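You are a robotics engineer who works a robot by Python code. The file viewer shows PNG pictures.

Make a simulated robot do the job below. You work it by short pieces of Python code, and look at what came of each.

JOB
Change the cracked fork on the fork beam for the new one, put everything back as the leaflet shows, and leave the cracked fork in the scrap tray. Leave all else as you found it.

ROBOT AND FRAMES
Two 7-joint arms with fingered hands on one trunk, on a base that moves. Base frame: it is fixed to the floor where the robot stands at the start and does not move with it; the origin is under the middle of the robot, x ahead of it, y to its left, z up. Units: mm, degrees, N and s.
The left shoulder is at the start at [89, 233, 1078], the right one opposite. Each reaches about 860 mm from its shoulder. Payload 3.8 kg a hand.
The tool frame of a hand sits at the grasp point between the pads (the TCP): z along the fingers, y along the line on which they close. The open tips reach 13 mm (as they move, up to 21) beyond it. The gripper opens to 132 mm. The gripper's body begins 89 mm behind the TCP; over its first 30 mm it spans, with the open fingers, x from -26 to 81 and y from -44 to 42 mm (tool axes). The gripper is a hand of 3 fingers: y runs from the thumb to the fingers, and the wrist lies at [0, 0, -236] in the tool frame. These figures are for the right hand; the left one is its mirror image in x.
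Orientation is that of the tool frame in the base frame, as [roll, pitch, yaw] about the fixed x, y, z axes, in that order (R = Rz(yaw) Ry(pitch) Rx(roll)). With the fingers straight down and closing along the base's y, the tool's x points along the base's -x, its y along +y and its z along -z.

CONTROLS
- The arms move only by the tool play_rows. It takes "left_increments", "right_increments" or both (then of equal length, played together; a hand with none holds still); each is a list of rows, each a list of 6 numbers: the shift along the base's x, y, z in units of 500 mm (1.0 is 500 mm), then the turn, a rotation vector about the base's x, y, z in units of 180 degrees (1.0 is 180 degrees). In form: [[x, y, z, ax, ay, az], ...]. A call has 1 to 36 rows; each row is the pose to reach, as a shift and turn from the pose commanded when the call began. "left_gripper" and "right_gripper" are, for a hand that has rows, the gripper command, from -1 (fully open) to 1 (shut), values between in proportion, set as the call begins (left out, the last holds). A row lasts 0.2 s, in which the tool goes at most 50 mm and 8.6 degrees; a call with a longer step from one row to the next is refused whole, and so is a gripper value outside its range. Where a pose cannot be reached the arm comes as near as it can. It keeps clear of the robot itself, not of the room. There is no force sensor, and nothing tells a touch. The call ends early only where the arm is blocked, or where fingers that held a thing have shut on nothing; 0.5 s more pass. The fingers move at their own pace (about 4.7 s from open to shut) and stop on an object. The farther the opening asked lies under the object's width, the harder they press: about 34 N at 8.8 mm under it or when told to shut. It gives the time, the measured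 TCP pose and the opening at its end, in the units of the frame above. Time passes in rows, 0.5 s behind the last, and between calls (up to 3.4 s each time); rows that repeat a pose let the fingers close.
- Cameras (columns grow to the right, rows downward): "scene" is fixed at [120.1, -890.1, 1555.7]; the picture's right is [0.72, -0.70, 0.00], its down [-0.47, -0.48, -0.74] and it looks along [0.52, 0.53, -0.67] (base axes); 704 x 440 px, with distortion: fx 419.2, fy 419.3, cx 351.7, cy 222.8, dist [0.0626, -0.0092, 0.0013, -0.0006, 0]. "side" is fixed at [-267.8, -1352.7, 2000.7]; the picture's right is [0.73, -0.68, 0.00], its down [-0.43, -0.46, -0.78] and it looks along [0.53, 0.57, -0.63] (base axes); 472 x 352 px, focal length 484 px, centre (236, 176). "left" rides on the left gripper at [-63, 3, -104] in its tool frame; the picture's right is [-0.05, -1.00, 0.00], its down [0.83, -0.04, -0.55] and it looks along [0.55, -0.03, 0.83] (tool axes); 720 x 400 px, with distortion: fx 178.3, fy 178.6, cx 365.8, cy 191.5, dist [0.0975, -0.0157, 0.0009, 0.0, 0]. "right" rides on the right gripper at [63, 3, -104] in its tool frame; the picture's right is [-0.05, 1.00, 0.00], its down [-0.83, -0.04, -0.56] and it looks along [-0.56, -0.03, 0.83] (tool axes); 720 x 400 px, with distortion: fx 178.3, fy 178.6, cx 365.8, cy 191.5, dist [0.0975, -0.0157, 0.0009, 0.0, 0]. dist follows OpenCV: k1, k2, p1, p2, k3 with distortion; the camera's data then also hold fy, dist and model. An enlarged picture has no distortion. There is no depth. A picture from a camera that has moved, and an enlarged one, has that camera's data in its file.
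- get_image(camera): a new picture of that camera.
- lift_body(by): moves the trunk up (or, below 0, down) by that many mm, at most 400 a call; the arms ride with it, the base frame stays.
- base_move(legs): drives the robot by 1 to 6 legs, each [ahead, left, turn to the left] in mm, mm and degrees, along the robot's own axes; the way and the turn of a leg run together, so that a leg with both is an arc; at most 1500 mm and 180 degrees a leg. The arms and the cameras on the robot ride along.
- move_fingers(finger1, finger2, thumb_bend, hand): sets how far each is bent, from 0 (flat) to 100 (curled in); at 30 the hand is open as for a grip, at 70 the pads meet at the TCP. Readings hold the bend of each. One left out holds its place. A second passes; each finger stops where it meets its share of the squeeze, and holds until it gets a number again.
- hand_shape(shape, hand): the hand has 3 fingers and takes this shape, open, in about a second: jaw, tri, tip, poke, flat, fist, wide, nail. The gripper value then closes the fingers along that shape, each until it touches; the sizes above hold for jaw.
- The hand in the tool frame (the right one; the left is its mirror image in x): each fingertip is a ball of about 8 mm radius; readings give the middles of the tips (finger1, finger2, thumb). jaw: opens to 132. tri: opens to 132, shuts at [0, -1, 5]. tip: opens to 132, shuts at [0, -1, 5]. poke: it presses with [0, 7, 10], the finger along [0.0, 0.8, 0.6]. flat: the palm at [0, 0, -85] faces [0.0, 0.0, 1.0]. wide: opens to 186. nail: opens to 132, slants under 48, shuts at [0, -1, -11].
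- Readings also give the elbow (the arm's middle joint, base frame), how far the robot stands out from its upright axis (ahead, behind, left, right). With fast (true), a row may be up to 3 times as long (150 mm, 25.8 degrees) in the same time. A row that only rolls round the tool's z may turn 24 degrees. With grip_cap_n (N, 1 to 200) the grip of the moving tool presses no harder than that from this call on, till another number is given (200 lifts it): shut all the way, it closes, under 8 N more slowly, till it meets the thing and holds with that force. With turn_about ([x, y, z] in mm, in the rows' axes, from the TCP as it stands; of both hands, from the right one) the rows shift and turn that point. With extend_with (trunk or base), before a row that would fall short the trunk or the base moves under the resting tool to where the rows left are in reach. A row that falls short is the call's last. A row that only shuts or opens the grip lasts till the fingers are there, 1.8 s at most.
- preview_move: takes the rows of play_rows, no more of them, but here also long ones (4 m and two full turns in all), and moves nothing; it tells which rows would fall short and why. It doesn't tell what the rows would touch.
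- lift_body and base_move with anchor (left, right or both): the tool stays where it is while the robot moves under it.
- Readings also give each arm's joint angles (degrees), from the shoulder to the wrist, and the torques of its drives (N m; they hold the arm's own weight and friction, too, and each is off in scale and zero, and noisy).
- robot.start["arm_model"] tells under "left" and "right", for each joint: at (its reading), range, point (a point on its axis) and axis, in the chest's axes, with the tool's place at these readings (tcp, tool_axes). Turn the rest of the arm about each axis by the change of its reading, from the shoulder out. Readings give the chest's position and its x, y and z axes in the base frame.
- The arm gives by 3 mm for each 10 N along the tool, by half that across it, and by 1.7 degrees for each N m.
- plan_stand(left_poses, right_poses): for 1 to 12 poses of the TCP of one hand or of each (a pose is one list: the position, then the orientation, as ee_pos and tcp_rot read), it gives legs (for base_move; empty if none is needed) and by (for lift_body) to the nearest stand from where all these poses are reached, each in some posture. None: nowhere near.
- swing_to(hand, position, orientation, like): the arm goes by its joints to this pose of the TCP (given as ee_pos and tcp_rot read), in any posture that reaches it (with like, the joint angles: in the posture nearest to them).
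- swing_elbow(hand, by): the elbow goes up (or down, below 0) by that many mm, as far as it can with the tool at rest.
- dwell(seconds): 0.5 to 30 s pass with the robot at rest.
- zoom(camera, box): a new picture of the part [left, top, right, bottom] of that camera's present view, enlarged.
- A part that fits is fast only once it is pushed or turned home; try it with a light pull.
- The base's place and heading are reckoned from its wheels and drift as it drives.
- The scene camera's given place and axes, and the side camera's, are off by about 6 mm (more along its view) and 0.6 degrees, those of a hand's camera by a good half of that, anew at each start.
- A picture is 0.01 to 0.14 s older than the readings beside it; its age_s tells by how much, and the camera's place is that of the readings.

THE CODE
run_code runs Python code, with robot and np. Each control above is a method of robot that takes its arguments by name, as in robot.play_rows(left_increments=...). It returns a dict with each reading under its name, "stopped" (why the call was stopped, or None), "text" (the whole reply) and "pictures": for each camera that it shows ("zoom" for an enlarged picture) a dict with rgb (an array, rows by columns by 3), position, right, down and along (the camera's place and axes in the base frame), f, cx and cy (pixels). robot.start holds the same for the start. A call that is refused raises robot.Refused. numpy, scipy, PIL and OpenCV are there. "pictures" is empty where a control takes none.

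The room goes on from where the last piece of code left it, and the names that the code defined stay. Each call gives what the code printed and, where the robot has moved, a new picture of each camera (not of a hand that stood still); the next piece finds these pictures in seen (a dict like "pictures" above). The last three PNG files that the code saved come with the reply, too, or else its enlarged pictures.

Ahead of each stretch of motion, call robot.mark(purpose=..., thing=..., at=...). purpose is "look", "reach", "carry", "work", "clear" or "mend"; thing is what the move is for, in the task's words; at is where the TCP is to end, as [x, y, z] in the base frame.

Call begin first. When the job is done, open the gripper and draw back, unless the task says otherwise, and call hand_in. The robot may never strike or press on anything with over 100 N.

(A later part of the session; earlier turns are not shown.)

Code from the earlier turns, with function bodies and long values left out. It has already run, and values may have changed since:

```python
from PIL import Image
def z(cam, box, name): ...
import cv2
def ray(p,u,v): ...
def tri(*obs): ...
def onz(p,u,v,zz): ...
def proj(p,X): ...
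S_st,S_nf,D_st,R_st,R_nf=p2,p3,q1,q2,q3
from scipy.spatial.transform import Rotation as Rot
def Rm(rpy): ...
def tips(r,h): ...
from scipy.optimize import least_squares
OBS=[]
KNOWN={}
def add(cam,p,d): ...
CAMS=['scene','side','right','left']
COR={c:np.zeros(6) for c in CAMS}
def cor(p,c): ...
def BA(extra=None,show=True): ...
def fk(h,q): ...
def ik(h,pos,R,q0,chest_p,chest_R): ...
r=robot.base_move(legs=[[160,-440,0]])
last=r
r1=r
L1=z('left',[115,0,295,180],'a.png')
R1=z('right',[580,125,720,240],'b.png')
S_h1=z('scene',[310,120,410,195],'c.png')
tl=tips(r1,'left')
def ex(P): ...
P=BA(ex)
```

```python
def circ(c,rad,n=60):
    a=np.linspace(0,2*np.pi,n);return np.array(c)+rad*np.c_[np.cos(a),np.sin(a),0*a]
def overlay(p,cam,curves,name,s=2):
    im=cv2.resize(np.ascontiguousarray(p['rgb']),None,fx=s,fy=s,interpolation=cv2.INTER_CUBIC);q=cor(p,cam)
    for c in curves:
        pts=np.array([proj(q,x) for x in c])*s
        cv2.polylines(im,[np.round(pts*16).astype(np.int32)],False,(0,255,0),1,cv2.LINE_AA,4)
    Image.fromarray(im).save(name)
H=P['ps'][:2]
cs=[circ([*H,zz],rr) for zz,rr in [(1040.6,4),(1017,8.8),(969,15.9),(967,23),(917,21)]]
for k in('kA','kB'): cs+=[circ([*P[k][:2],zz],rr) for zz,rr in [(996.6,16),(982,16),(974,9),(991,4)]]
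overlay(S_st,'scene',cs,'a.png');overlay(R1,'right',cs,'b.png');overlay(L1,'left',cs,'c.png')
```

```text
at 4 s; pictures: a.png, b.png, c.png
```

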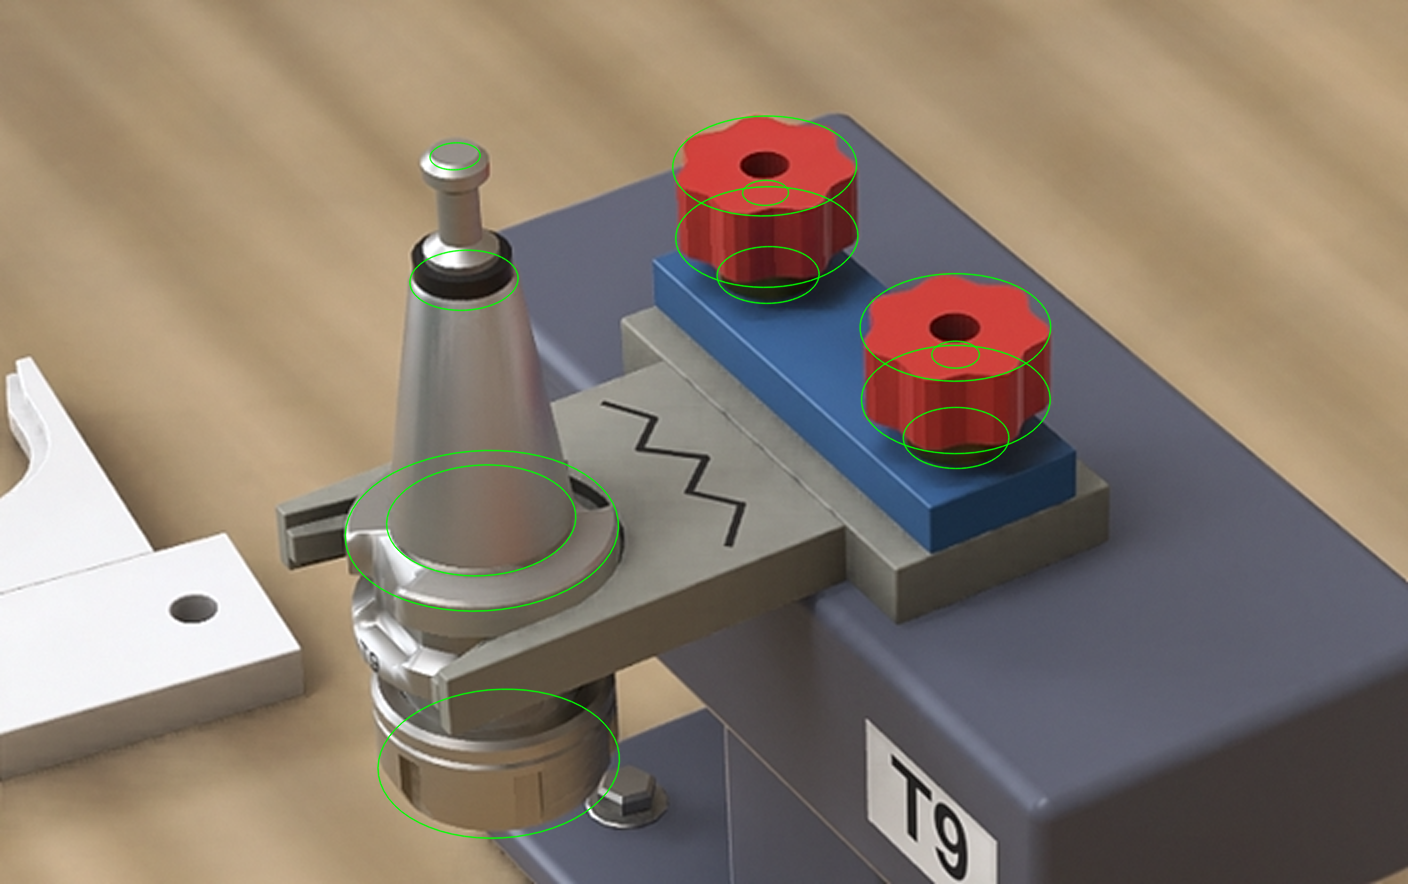

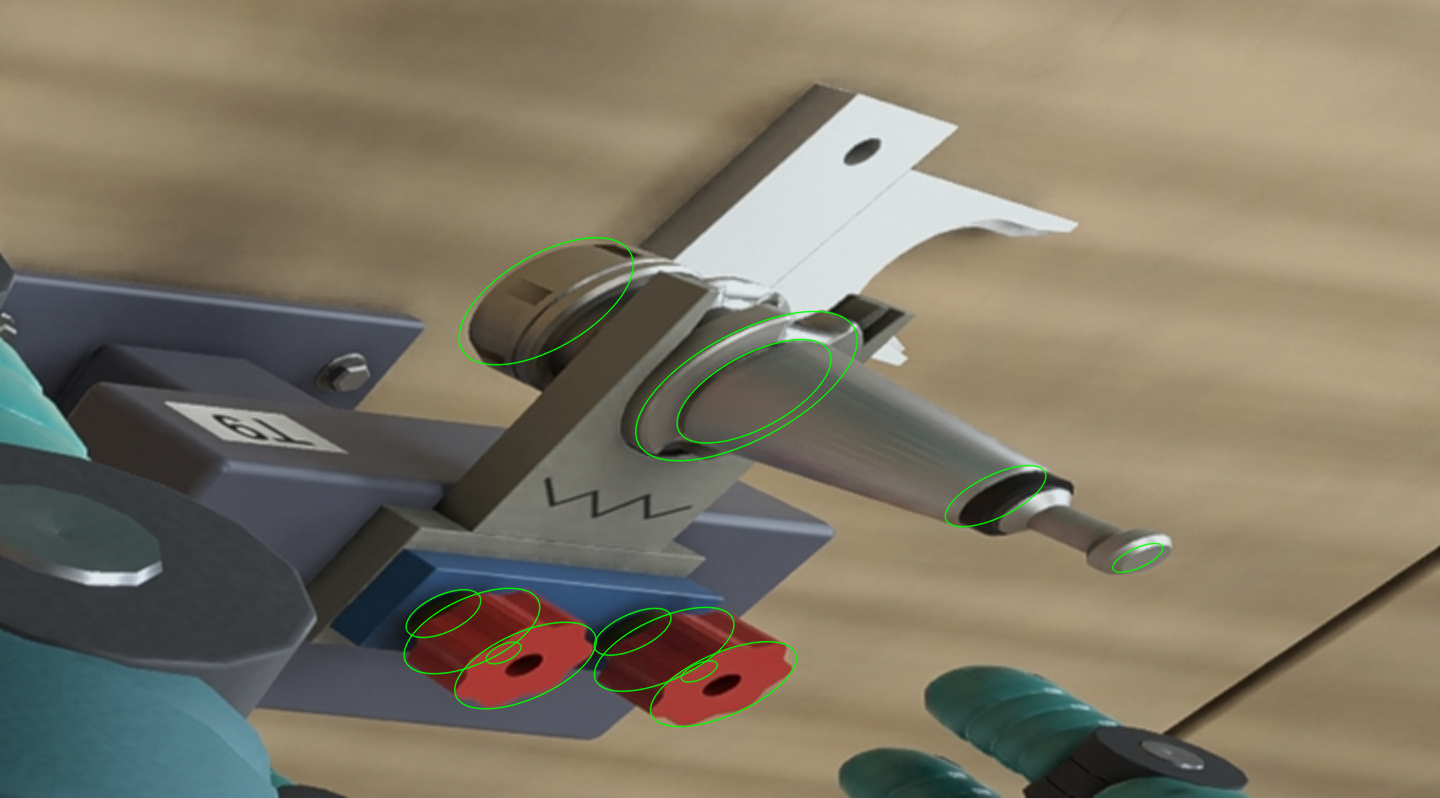

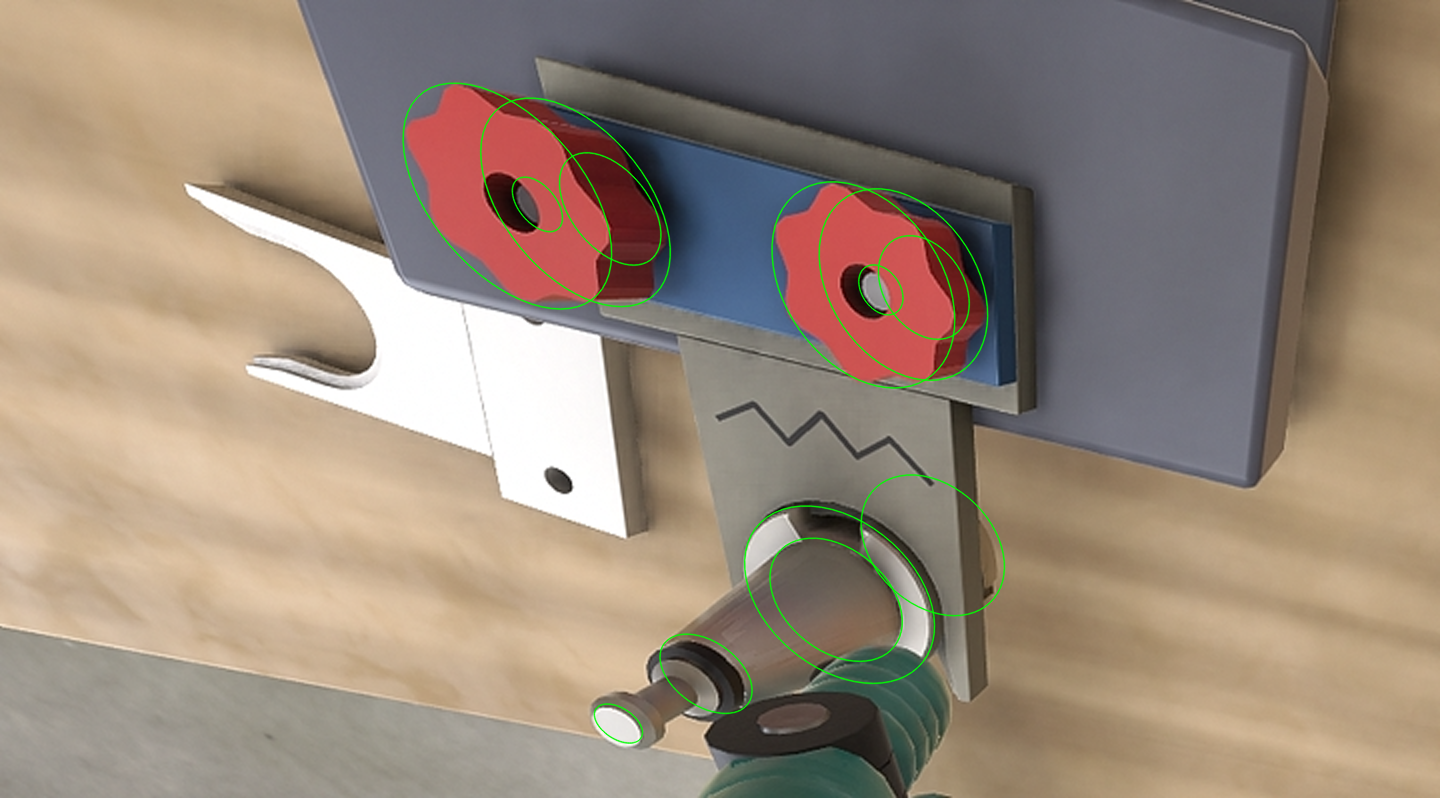

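```python
from scipy.ndimage import gaussian_filter1d
CMD={'p':np.array(r1['left_ee_pos'],float),'R':Rm(r1['left_tcp_rot'])}
def Ry_(yaw): return Rm([180,0,yaw])
def gv(op): return float(np.clip(1-op/66,-1,1))
def show(r):
    print('t',r['time'],'stop',r['stopped'],'pos',r['left_ee_pos'],'rot',r['left_tcp_rot'],'open',r['left_opening'],'cmd',CMD['p'].round(1))
    print('  tips',r['left_fingertips'],'q',r['left_joint angles'],'tau',r['left_joint torques'],'chest',r['chest position'])
def mkrows(poses):
    return [[*map(float,(np.array(p)-CMD['p'])/500),*map(float,Rot.from_matrix(R@CMD['R'].T).as_rotvec()/np.pi)] for p,R in poses]
LOG=[]
def play(poses,op=None,quiet=False,**kw):
    global last
    if op is not None: kw['left_gripper']=gv(op)
    r=robot.play_rows(left_increments=mkrows(poses),**kw);last=r
    if r['stopped']:
        print(r['text']);CMD['p']=np.array(r['left_ee_pos'],float);CMD['R']=Rm(r['left_tcp_rot'])
    else: CMD['p']=np.array(poses[-1][0],float);CMD['R']=poses[-1][1]
    LOG.append(({k:v for k,v in r.items() if k!='pictures'},CMD['p'].copy(),CMD['R'].copy()))
    if not quiet: show(r)
    return r
def path(wps,v=35,w=7.5,blend=12,n=None):
    # wps: (pos, R or yaw); smooth corners, eased speed
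    ps=[CMD['p']]+[np.array(p,float) for p,_ in wps];Rs=[CMD['R']]+[(Ry_(y) if np.isscalar(y) else y) for _,y in wps]
    D=[];RR=[]
    for i in range(len(wps)):
        rv=Rot.from_matrix(Rs[i+1]@Rs[i].T).as_rotvec()
        L=max(np.linalg.norm(ps[i+1]-ps[i]),np.degrees(np.linalg.norm(rv))*v/w,0.2);m=max(2,int(L*5))
        t=np.linspace(0,1,m,endpoint=False)
        D+=list(ps[i]+t[:,None]*(ps[i+1]-ps[i]));RR+=list(Rot.from_rotvec(t[:,None]*rv).as_matrix()@Rs[i])
    D.append(ps[-1]);RR.append(Rs[-1]);D=np.array(D);N=len(D)
    if blend and len(wps)>1:
        E=np.r_[2*D[0]-D[:0:-1],D,2*D[-1]-D[-2::-1]];D=gaussian_filter1d(E,blend*5,axis=0,truncate=2.5)[N-1:2*N-1];D[-1]=ps[-1]
    if n is None: n=max(2,int(np.ceil(N/5/v+1.2)))
    sp=np.ones(n)
    if n>=3: sp[0]=0.5;sp[-1]=0.35
    s=np.cumsum(sp)/sp.sum()
    return [(D[int(round(x*(N-1)))],RR[int(round(x*(N-1)))]) for x in s]
def go(wps,op=None,v=35,w=7.5,blend=12,n=None,**kw): return play(path(wps,v,w,blend,n),op,**kw)
def grip(op,n=1,**kw): return play([(CMD['p'],CMD['R'])]*n,op,**kw)
YAW=-9.9;U=np.array([np.cos(np.radians(YAW)),np.sin(np.radians(YAW)),0]);V=np.array([-U[1],U[0],0]);Z=np.array([0,0,1.])
HG=np.array([622.5,-243.9,986.])
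pp=path([(HG+Z*92,260.1),(HG,260.1)],v=25,w=7)
print(len(pp));print(robot.preview_move(left_increments=mkrows(pp))['text'])
robot.mark(purpose='reach',thing='tool holder in the cracked fork',at=list(HG))
r=play(pp,op=54)
```

```text
17
every row is in reach
left fingertips at the last pose, as now bent (base frame): [[552.0, -219.0, 982.0], [547.0, -243.0, 982.0], [696.0, -256.0, 983.0]]
t 8.2 stop None pos [622.4, -244.2, 986.2] rot [-179.6, -0.1, -99.8] open 53.4 cmd [ 622.5 -243.9  986. ]
  tips [[-12.0, 34.3, 5.9], [12.3, 34.7, 4.5], [0.4, -36.0, 4.0]] q [137.0, 77.4, -88.0, 110.3, -66.0, 91.1, 51.8] tau [11.33, 0.14, 6.09, -2.89, 0.03, -0.12, 0.07] chest [199.1, -438.3, 1064.6]
at 8 s; pictures: scene, left, side
```

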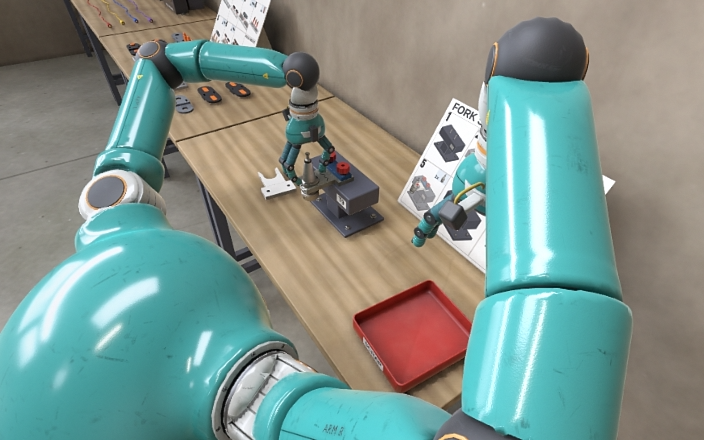

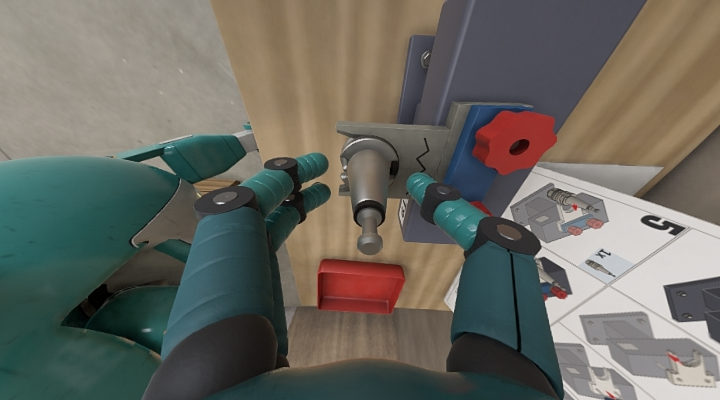

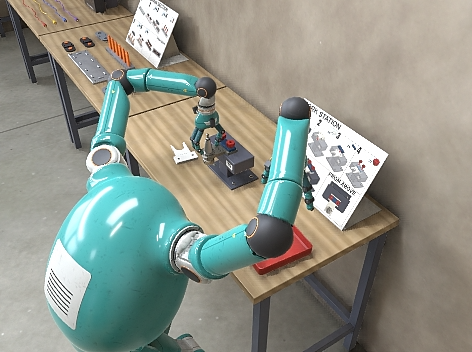

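```python
r2=r
L2=z('left',[290,110,450,260],'a.png');L2b=z('left',[440,90,560,185],'b.png');S_h2=z('scene',[275,135,355,205],'c.png')
for n in ['kA','ps','ofFA','barFA','boltFA']: print(n,proj(cor(L2,'left'),P[n]).round(1),proj(cor(L2b,'left'),P[n]).round(1))
print([proj(cor(L2,'left'),t).round(1) for t in tips(r,'left')],[proj(cor(S_h2,'scene'),t).round(1) for t in tips(r,'left')])
```

```text
kA [726.  117.7] [421.2 266.3]
ps [340.6 382.6] [-201.   693.9]
ofFA [579.8   2.4] [185.2  80.3]
barFA [627.2  13.9] [261.7  98.9]
boltFA [ 505.2 -119.2] [  64.8 -116. ]
[array([210.4, 137.9]), array([217.3, 223.3]), array([487.8, 199.2])] [array([219.1, 267. ]), array([250.1, 296.7]), array([399.1, 217. ])]
at 8 s; pictures: a.png, b.png, c.png
```

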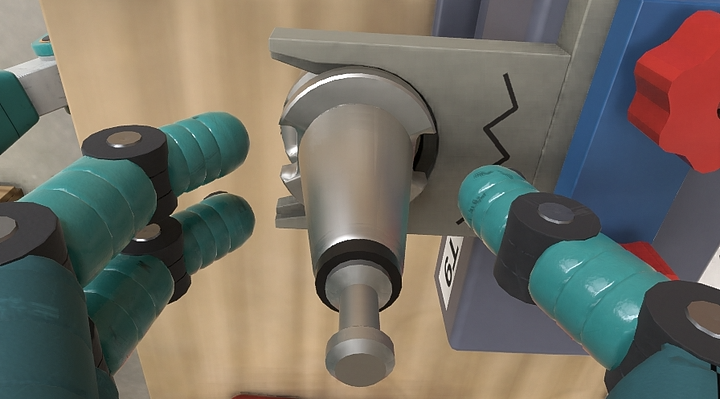

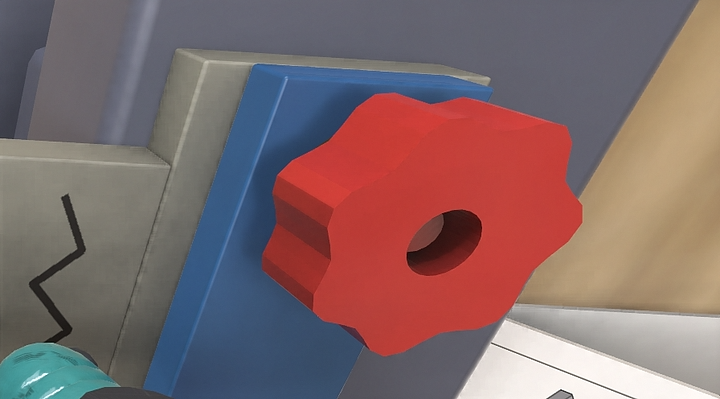

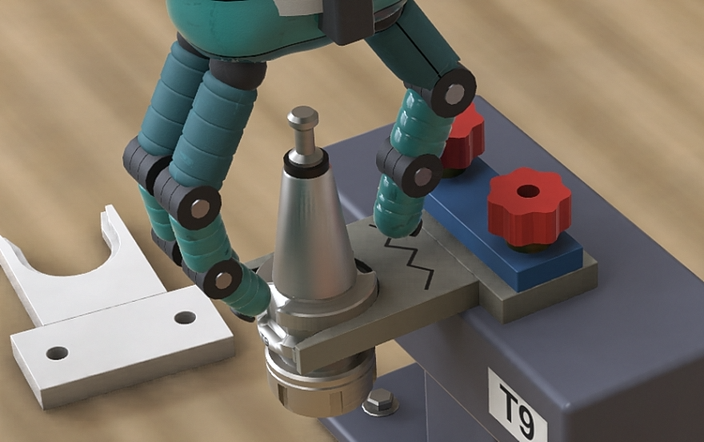

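```python
add('left',L2,dict(ps=(360,367)))
add('left',L2b,dict(kA=(444,243),ofFA=(207,62),barFA=(287,77),ofRA=(490,78)))
tl=tips(r2,'left');KNOWN.update(t7=tl[0],t8=tl[1],t9=tl[2])
add('scene',S_h2,dict(t8=(250,297),t9=(397,216)))
add('left',L2,dict(t7=(218,141),t8=(226,220),t9=(491,197)))
def BA(extra=None,show=True):
    cnt={}
    for o in OBS: cnt[o[2]]=cnt.get(o[2],0)+1
    names=sorted(n for n in cnt if cnt[n]>1 or n in KNOWN)
    X0=[KNOWN[n] if n in KNOWN else tri(*[(cor(o[1],o[0]),o[3],o[4]) for o in OBS if o[2]==n])[0] for n in names]
    idx={n:i for i,n in enumerate(names)};nc=len(CAMS)
    key=lambda p:tuple(np.round(p['position'],1))
    stands=sorted({key(o[1]) for o in OBS if o[0]=='left'});ns=len(stands)
    def f(x):
        C={c:x[6*i:6*i+6] for i,c in enumerate(CAMS)};N=x[6*nc:6*(nc+ns)].reshape(-1,6);X=x[6*(nc+ns):].reshape(-1,3);r=[];cache={}
        for c,p,n,u,v in OBS:
            if n not in idx: continue
            if id(p) not in cache: cache[id(p)]=cor(p,C[c]+(N[stands.index(key(p))] if c=='left' else 0))
            r+=list((proj(cache[id(p)],X[idx[n]])-(u,v))/(3 if n in KNOWN else 1.2))
        for c in CAMS:
            s=(2.5,0.25) if c in('left','right') else (5,0.5)
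            r+=list(C[c][:3]/s[0])+list(C[c][3:]/s[1])
        r+=list((N/[.25,.25,.25,.08,.08,.08]).ravel())
        for n in KNOWN:
            if n in idx: r+=list((X[idx[n]]-KNOWN[n])/0.6)
        if extra: r+=list(extra({n:X[idx[n]] for n in names}))
        return np.array(r)
    s=least_squares(f,np.r_[np.concatenate([COR[c] for c in CAMS]),np.zeros(6*ns),np.ravel(X0)],max_nfev=8)
    for i,c in enumerate(CAMS): COR[c]=s.x[6*i:6*i+6]
    P={n:s.x[6*(nc+ns):].reshape(-1,3)[idx[n]] for n in names}
    if show:
        print('cost',s.cost,len(s.fun),{c:COR[c].round(2) for c in CAMS});print(s.x[6*nc:6*(nc+ns)].reshape(-1,6).round(2))
        for n in names: print(n,(P[n]-KNOWN.get(n,0)).round(1),end='; ')
    return P
P=BA(ex)
def intool(X,r=None):
    r=r or last;return (np.array(X)-r['left_ee_pos'])@Rm(r['left_tcp_rot'])
print(intool([*P['ps'][:2],981]))
```

```text
cost 28.2381249998823 226 {'scene': array([ 2.77, -0.64,  2.95,  0.41,  0.34, -0.35]), 'side': array([-2.68,  1.11, -0.87,  0.11, -0.1 , -0.16]), 'right': array([-2.91, -1.92,  1.54,  0.16, -0.46, -0.03]), 'left': array([-1.13, -0.63,  1.  ,  0.12, -0.28, -0.1 ]), 'right0': array([ 1.87, -0.45,  0.7 ,  0.36, -0.5 ,  0.02])}
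[[-0.09  0.17 -0.02 -0.04 -0.02 -0.  ]
 [ 0.08 -0.18  0.03  0.05 -0.01 -0.01]]
barFA [ 691.2 -208.   972.7]; barFB [ 675.7 -296.5  972.7]; barRB [ 704.  -301.6  972.7]; boltFA [ 699.2 -181.8  835. ]; boltFB [ 672.9 -322.4  835. ]; kA [ 702.8 -225.   995.3]; kB [ 692.5 -284.4  995.3]; nc1 [610.8 -31.1 832.2]; nc2 [597.3 -73.  832.1]; nc2b [597.8 -71.7 820.1]; nc3 [ 683.  -100.4  832.1]; nc4 [696.4 -58.7 832.1]; nh1 [617.9 -56.3 832.2]; nh2 [675.2 -74.8 832.2]; ofFA [ 684.2 -206.7  963. ]; ofFB [ 668.4 -295.2  963.1]; ofFBb [ 669.  -294.6  951.4]; ofRA [ 726.8 -214.1  963. ]; ofRB [ 711.3 -303.1  963. ]; ps [ 622.7 -241.3 1039.6]; t4 [-0.1  0.2  0.2]; t5 [0.  0.1 0.1]; t6 [0.  0.1 0.1]; t7 [-0.1 -0.   0. ]; t8 [ 0.2  0.4 -0.2]; t9 [-0.3  0.5 -0. ]; [-2.92372871  0.21205158  5.19355122]
at 8 s; pictures: none, as the robot has not moved
```

```python
HG=np.array([624.0,-241.4,983.5])
robot.mark(purpose='reach',thing='tool holder in the cracked fork',at=list(HG))
r=play([(HG,Ry_(260.1))]*6,op=0)
r3=r
L3=z('left',[290,110,450,260],'a.png');S_h3=z('scene',[275,135,355,205],'c.png')
```

```text
t 9.8 stop None pos [623.7, -242.6, 984.2] rot [-179.6, -0.1, -99.8] open 19.7 cmd [ 624.  -241.4  983.5]
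  tips [[-12.1, 17.9, 5.2], [11.1, 17.2, 4.9], [-0.4, -19.2, 3.7]] q [136.6, 77.5, -88.1, 110.2, -66.3, 90.8, 51.6] tau [11.15, 0.37, 6.22, -2.58, 0.05, 0.04, 0.04] chest [199.1, -438.3, 1064.6]
at 10 s; pictures: scene, left, side, a.png, c.png
```

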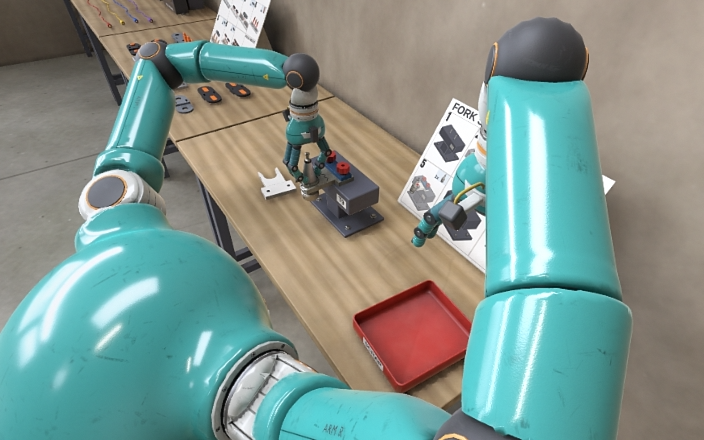

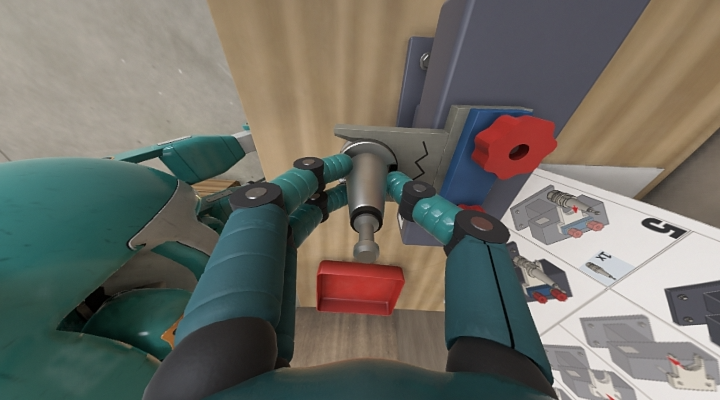

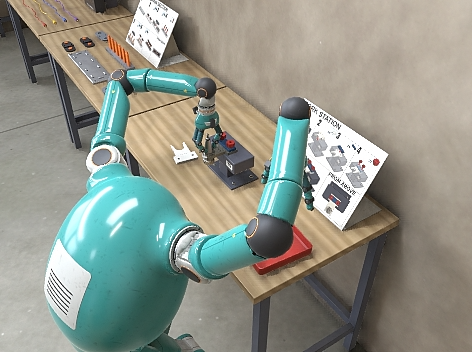

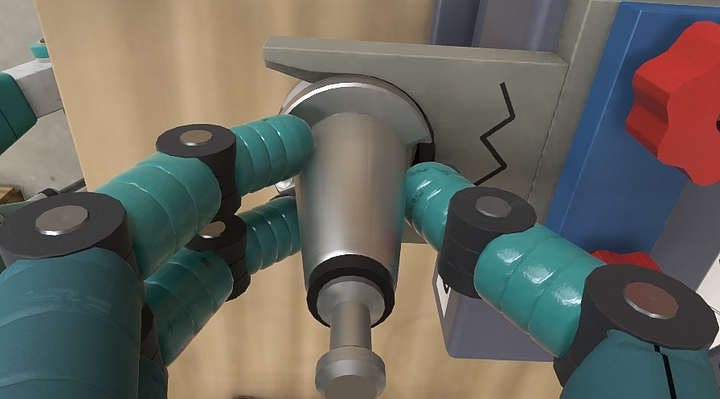

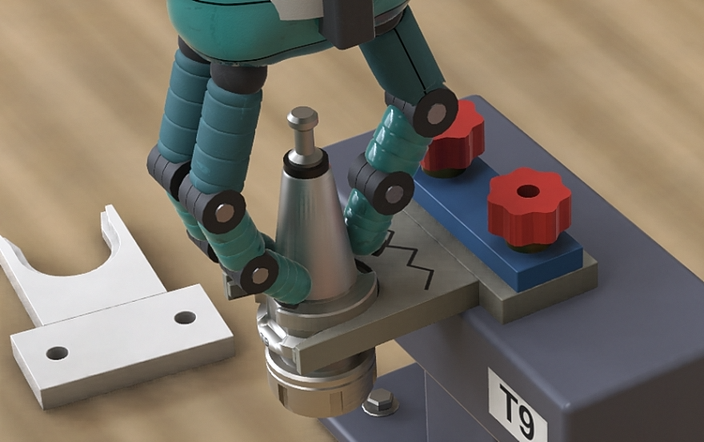

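```python
T=HG-U*55
robot.mark(purpose='work',thing='tool holder out of the cracked fork',at=list(T))
r=play([(HG-U*d,Ry_(260.1)) for d in (2,5,9,14,20,28,38,48,55)])
r4=r
L4=z('left',[290,110,450,270],'a.png');S_h4=z('scene',[255,140,335,215],'c.png')
```

```text
t 12.1 stop None pos [569.8, -230.4, 981.8] rot [-179.6, -0.1, -99.8] open 20.3 cmd [ 569.8 -231.9  983.5]
  tips [[-12.1, 17.9, 5.2], [11.1, 17.2, 4.9], [-0.5, -18.0, 2.8]] q [137.3, 84.5, -86.0, 122.1, -64.5, 90.7, 56.9] tau [11.61, -0.29, 6.96, -3.68, 0.16, 0.07, -0.02] chest [201.1, -437.3, 1064.1]
at 12 s; pictures: scene, left, side, a.png, c.png
```

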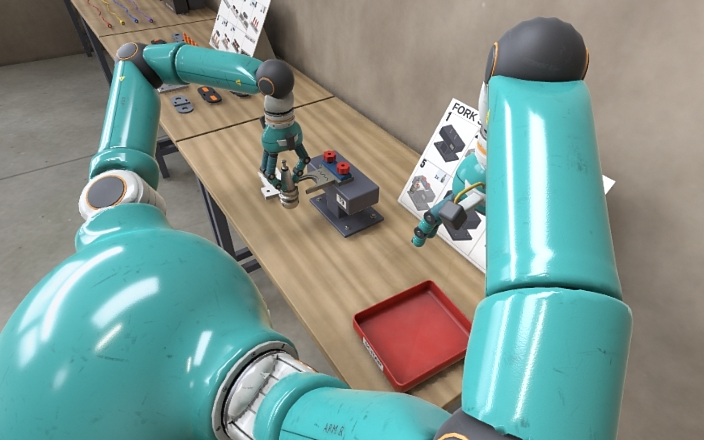

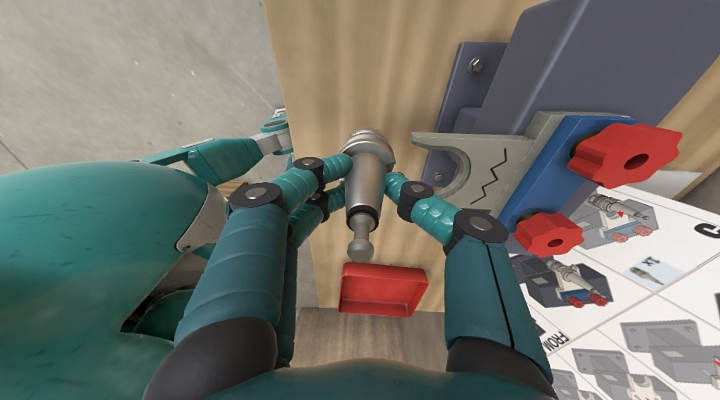

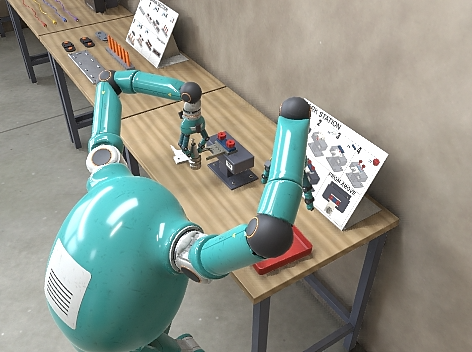

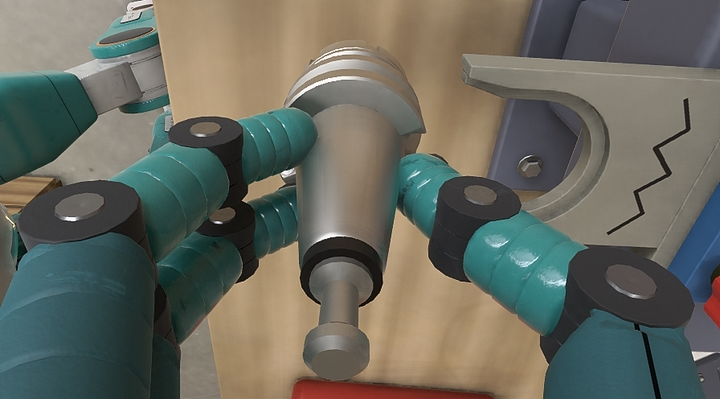

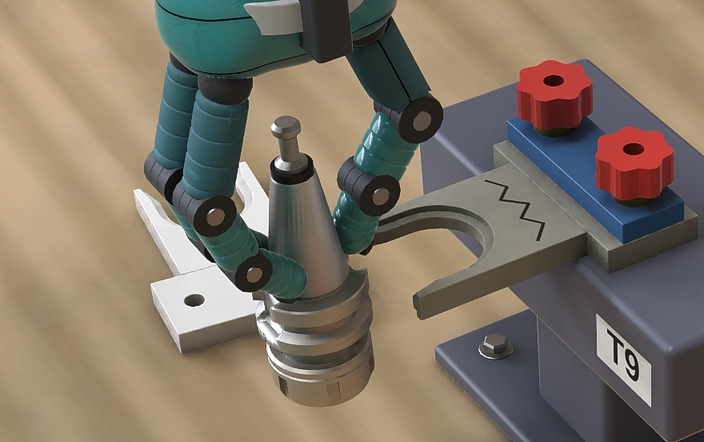

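```python
L4b=z('left',[400,40,700,270],'b.png')
HP=np.array([535,-320,887.])
robot.mark(purpose='carry',thing='tool holder to the bench',at=list(HP))
pp=path([([540,-305,975],260.1),(HP+Z*50,260.1),(HP+Z*8,260.1)],v=25)+[(HP+Z*d,Ry_(260.1)) for d in (4,1.5,0)]
r=play(pp)
L5=z('left',[290,110,450,270],'a.png');S_h5=z('scene',[255,190,335,270],'c.png')
```

```text
t 14.8 stop None pos [535.7, -319.9, 888.9] rot [-179.6, -0.1, -99.8] open 20.2 cmd [ 535. -320.  887.]
  tips [[-12.1, 17.9, 5.2], [12.6, 15.6, 4.2], [-0.5, -18.0, 2.8]] q [133.0, 68.5, -92.2, 130.8, -74.9, 75.9, 77.8] tau [10.15, 0.58, 5.06, -1.62, 0.34, -0.28, 0.02] chest [200.8, -437.3, 1064.2]
at 15 s; pictures: scene, left, side, b.png, a.png, c.png
```

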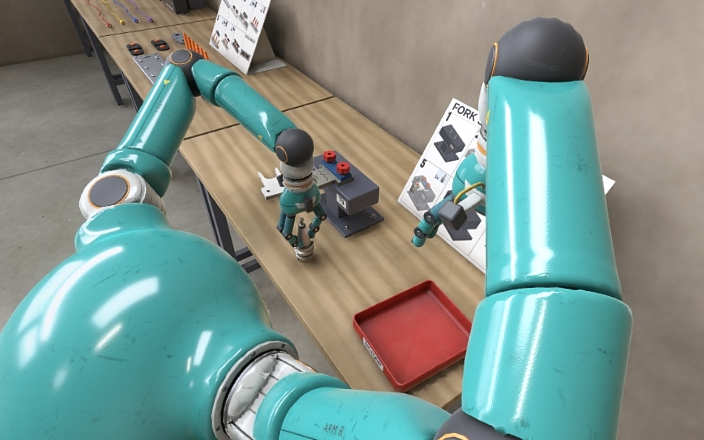

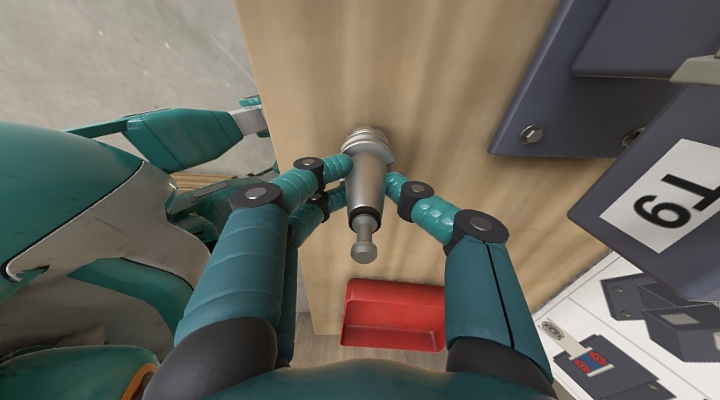

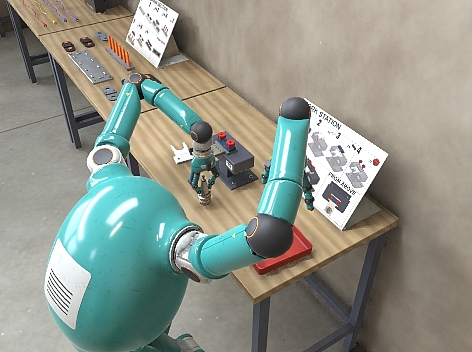

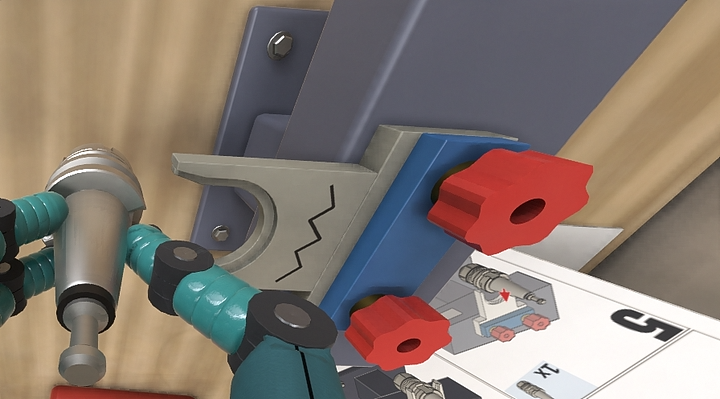

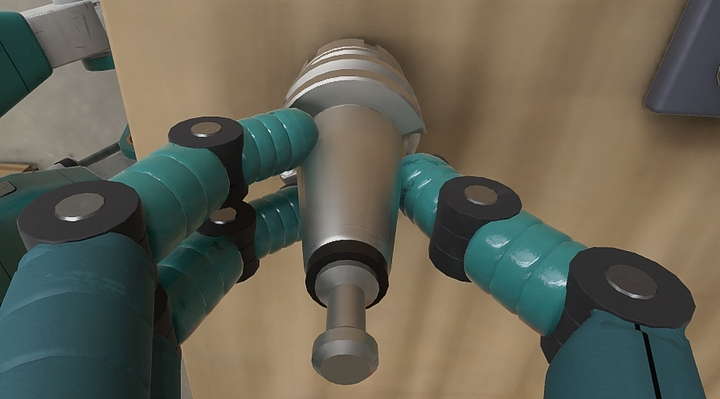

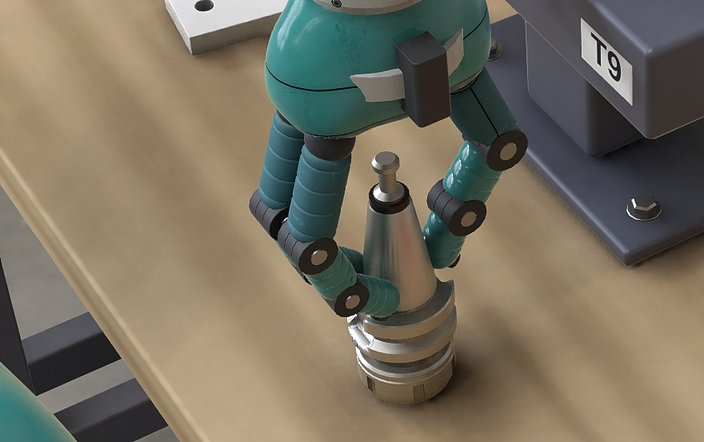

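```python
r5=last
add('left',L4b,dict(kA=(528,210),kB=(409,345),ofFA=(402,132),barFA=(446,139),ofRA=(518,137),boltFA=(284,45),boltFB=(221,235)))
P=BA(ex)
def topview(p,cam,c,half,res=0.1,ax=None):
    q=cor(p,cam);n=int(2*half/res);g=(np.arange(n)-n/2+0.5)*res
    A=np.eye(3) if ax is None else ax
    X=np.array(c)+g[None,:,None]*A[:,0]-g[:,None,None]*A[:,1]
    d=X-q['position'];w=d@q['along']
    u=q['cx']+q['f']*(d@q['right'])/w;v=q['cy']+q['f']*(d@q['down'])/w
    return cv2.remap(np.ascontiguousarray(p['rgb']),(u-0.5).astype('f4'),(v-0.5).astype('f4'),cv2.INTER_CUBIC)
LOBE=360/7
def phase(p,cam,c,uvs):
    a=np.array([np.arctan2(*(onz(cor(p,cam),*uv,c[2])-c)[1::-1]) for uv in uvs]);m=np.exp(7j*a).mean();return np.degrees(np.angle(m))/7,abs(m)
print()
phA=phase(L2b,'left',P['kA'],[(568,127),(583,213),(379,354),(315,307),(330,208)]);phB=phase(L1,'left',P['kB'],[(416,92),(389,110),(394,153),(428,190),(467,188),(477,152),(459,110)])
print(phA,phB)
Image.fromarray(np.hstack([topview(L2b,'left',P['kA'],20),topview(L1,'left',P['kB'],20),topview(S_st,'scene',P['kB'],20)])).save('a.png')
```

```text
cost 30.734032482199204 246 {'scene': array([ 2.3 , -0.73,  2.48,  0.4 ,  0.37, -0.33]), 'side': array([-2.87,  0.83, -0.6 ,  0.11, -0.09, -0.15]), 'right': array([-3.08, -2.06,  1.22,  0.16, -0.48, -0.02]), 'left': array([-1.1 , -0.59,  0.68,  0.11, -0.26, -0.08]), 'right0': array([ 2.  , -0.23,  0.92,  0.38, -0.5 ,  0.02])}
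[[ 0.04  0.12 -0.04 -0.03  0.01  0.03]
 [-0.14  0.07  0.02 -0.03 -0.03 -0.03]
 [ 0.08 -0.19  0.03  0.07 -0.01 -0.01]]
barFA [ 691.4 -207.9  972.5]; barFB [ 675.9 -296.4  972.6]; barRB [ 704.2 -301.6  972.6]; boltFA [ 699.2 -182.   834.9]; boltFB [ 673.  -322.   834.9]; kA [ 703.  -224.9  995.2]; kB [ 692.6 -284.3  995.2]; nc1 [610.9 -31.  832. ]; nc2 [597.5 -72.9 832. ]; nc2b [597.9 -71.6 820. ]; nc3 [ 683.2 -100.4  832. ]; nc4 [696.5 -58.7 832. ]; nh1 [618.1 -56.3 832. ]; nh2 [675.3 -74.7 832. ]; ofFA [ 684.4 -206.6  962.9]; ofFB [ 668.6 -295.1  962.9]; ofFBb [ 669.2 -294.5  951.3]; ofRA [ 727.  -214.   962.8]; ofRB [ 711.4 -303.1  962.8]; ps [ 622.7 -241.3 1039.6]; t4 [-0.1  0.2  0.2]; t5 [0.  0.1 0.1]; t6 [0.  0.1 0.1]; t7 [-0.1  0.   0. ]; t8 [ 0.1  0.5 -0.2]; t9 [-0.2  0.5 -0. ]; 
(np.float64(2.396470450862457), np.float64(0.9523790625764978)) (np.float64(3.3711811637756077), np.float64(0.9578304675108179))
at 15 s; pictures: a.png
```

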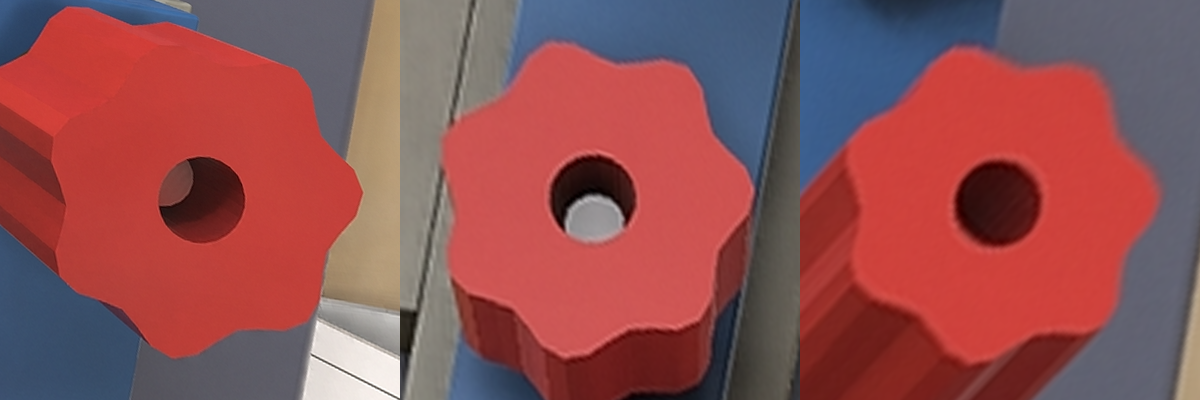

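```python
def totool(X,r): return np.array(r['left_ee_pos'])+Rm(r['left_tcp_rot'])@np.array(X)
def cap(r,Lp,uvL,Sp,uvS):
    f=lambda x:np.r_[proj(cor(Lp,'left'),totool([-x[0],x[1],x[2]],r))-uvL,proj(cor(Sp,'scene'),totool(x,r))-uvS]
    s=least_squares(f,[10,0,-10]);return s.x.round(1),round(s.cost,1)
print(cap(r2,L2,(555,212),S_h2,(423,177)),cap(r2,L2,(124,139),S_h2,(223,280)))
print(cap(r3,L3,(491,206),S_h3,(393,194)),cap(r3,L3,(195,137),S_h3,(258,275)))
print(cap(r3,L3,(651,299),S_h3,(436,114)),cap(r3,L3,(62,220),S_h3,(223,213)))
print(S_h3['f']/np.linalg.norm(HG-S_h3['position']))
```

```text
(array([ 11.6, -40.7, -19.2]), np.float64(0.3)) (array([ 20.4,  48.1, -13.3]), np.float64(3.7))
(array([ 11.9, -27. , -17.6]), np.float64(0.1)) (array([ 21. ,  34.8, -11.2]), np.float64(2.2))
(array([ 12.5, -46.2, -44.8]), np.float64(1.8)) (array([ 21. ,  46.1, -42.3]), np.float64(1.1))
2.650066288621174
at 15 s; pictures: none, as the robot has not moved
```

```python
robot.mark(purpose='clear',thing='tool holder on the bench',at=list(HP+Z*100))
grip(40,quiet=True)
S_hold=z('scene',[255,190,335,270],'c.png');L5b=z('left',[290,110,450,270],'b.png');r5b=last
KA=P['kA'].copy();KB=P['kB'].copy()
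ECC=np.array([0,1.15,0])
def kpose(K,yaw,zz): return (np.array([K[0],K[1],zz])-Ry_(yaw)@ECC,Ry_(yaw))
T,_=kpose(KA,144.4,994.5)
robot.mark(purpose='reach',thing='left red knob',at=list(T))
pp=path([(HP+Z*100,260.1),([560,-305,1040],240),(T+Z*45,144.4),(T,144.4)],v=32,w=8,blend=10)
print(len(pp),robot.preview_move(left_increments=mkrows(pp))['text'])
r=play(pp);r6=r
L6=z('left',[290,100,450,230],'a.png');S6=z('scene',[295,125,365,190],'b.png')
print(proj(cor(L6,'left'),KA),intool(KA))
```

```text
21 every row is in reach
left fingertips at the last pose, as now bent (base frame): [[728.0, -210.0, 990.0], [709.0, -196.0, 990.0], [685.0, -249.0, 991.0]]
t 20.5 stop None pos [699.8, -225.1, 994.7] rot [-179.9, -0.3, 144.4] open 41.0 cmd [ 702.3 -225.8  994.5]
  tips [[-12.3, 27.9, 5.0], [11.7, 28.1, 4.9], [0.3, -28.7, 4.0]] q [124.4, 69.4, -73.3, 89.9, -74.1, 101.6, -75.0] tau [13.57, 3.09, 6.61, -1.45, 0.08, -0.16, 0.07] chest [199.7, -437.8, 1064.3]
[350.55902582 250.12019891] [-2.46090735  2.05614369 -0.48390186]
at 20 s; pictures: scene, left, side, c.png, a.png, b.png
```

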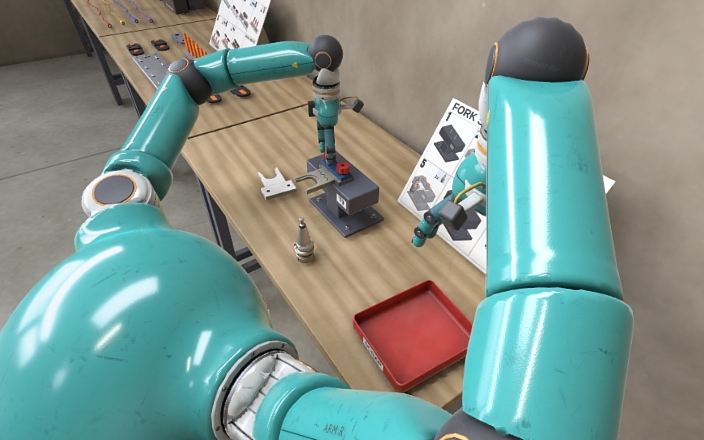

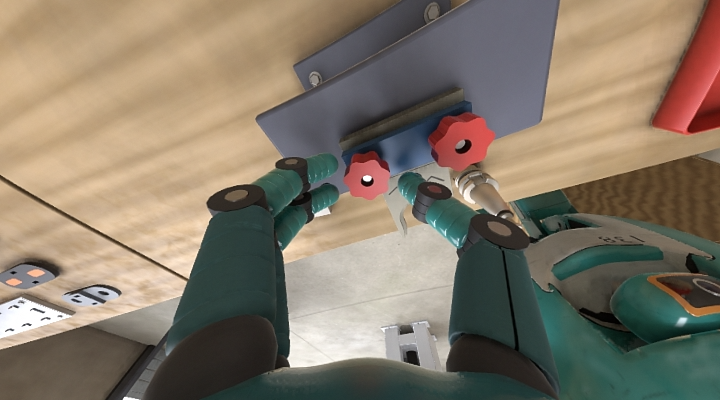

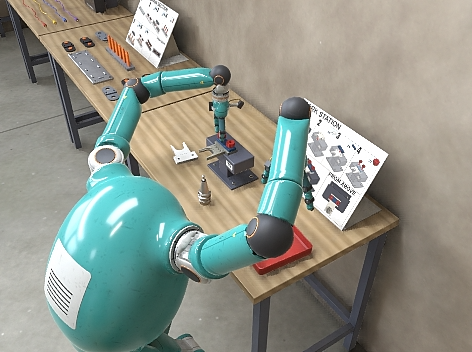

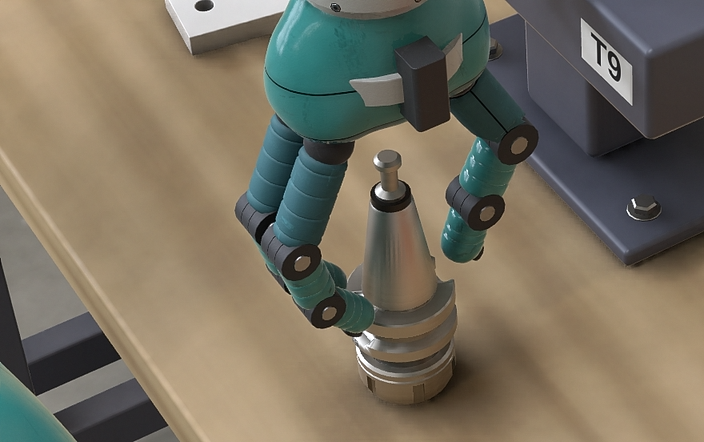

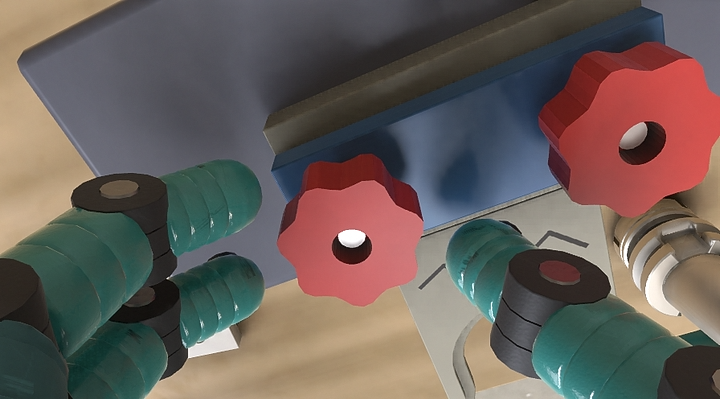

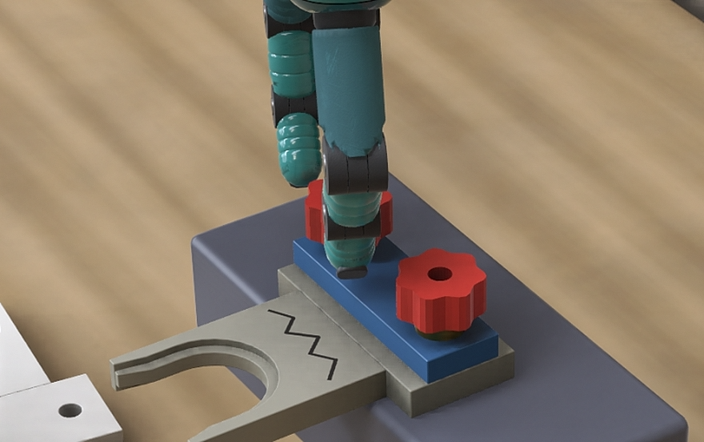

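```python
add('left',L6,dict(kA=(352,247),kB=(642,143),ofRA=(263,128),barRB=(662,14)))
P=BA(ex);print()
KA=P['kA'].copy();KB=P['kB'].copy()
print(r5b['left_ee_pos'])
OFF=np.array([1.8,-0.5,0])
T,R=kpose(KA,144.4,994.5)
r=play([(T+OFF,R)]*4,op=0);r7=r
L7=z('left',[290,100,450,230],'a.png');S7=z('scene',[295,125,365,190],'b.png')
print(proj(cor(L7,'left'),KA),intool(KA))
```

```text
cost 33.679918041117105 260 {'scene': array([ 1.53, -1.3 ,  2.77,  0.36,  0.41, -0.29]), 'side': array([-3.3 ,  0.7 , -0.4 ,  0.1 , -0.07, -0.15]), 'right': array([-2.86, -2.3 ,  1.06,  0.15, -0.51,  0.  ]), 'left': array([-1.03, -0.4 ,  0.78,  0.08, -0.28, -0.03]), 'right0': array([ 2.18,  0.1 ,  1.13,  0.41, -0.54,  0.05])}
[[ 0.03  0.08 -0.02 -0.02  0.    0.02]
 [-0.14  0.05  0.04 -0.03 -0.03 -0.02]
 [ 0.13 -0.25  0.03  0.09 -0.    0.02]
 [-0.04  0.12 -0.05 -0.03 -0.   -0.03]]
barFA [ 691.5 -208.2  972.5]; barFB [ 675.8 -296.6  972.5]; barRB [ 704.1 -301.8  972.5]; boltFA [ 699.2 -182.4  834.9]; boltFB [ 673.  -322.3  834.9]; kA [ 703.  -225.2  995.1]; kB [ 692.5 -284.5  995.1]; nc1 [611.1 -31.3 831.9]; nc2 [597.7 -73.2 831.8]; nc2b [598.1 -71.9 819.9]; nc3 [ 683.3 -100.7  831.9]; nc4 [696.7 -59.1 831.9]; nh1 [618.3 -56.5 831.9]; nh2 [675.5 -75.1 831.9]; ofFA [ 684.5 -206.9  962.6]; ofFB [ 668.6 -295.3  962.7]; ofFBb [ 669.1 -294.7  951.2]; ofRA [ 727.4 -214.5  962.5]; ofRB [ 711.4 -303.2  962.6]; ps [ 622.7 -241.5 1039.6]; t4 [-0.1  0.2  0.1]; t5 [0.  0.1 0.1]; t6 [0.  0.1 0.1]; t7 [-0.1 -0.1  0.1]; t8 [ 0.2  0.4 -0.2]; t9 [-0.2  0.4 -0. ]; 
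[536.0, -319.7, 887.4]
t 21.7 stop None pos [701.7, -225.0, 994.9] rot [-179.9, -0.3, 144.4] open 24.4 cmd [ 704.2 -226.6  994.5]
  tips [[-11.9, 19.6, 6.1], [11.4, 18.0, 5.9], [-0.8, -23.7, 4.3]] q [124.4, 69.1, -73.3, 89.3, -74.3, 101.5, -75.2] tau [14.06, 2.73, 6.42, -1.78, 0.31, -0.1, 0.0] chest [199.7, -437.6, 1064.3]
[353.60378169 259.04298116] [-1.20832724  0.6066232  -0.24110644]
at 22 s; pictures: scene, left, side, a.png, b.png
```

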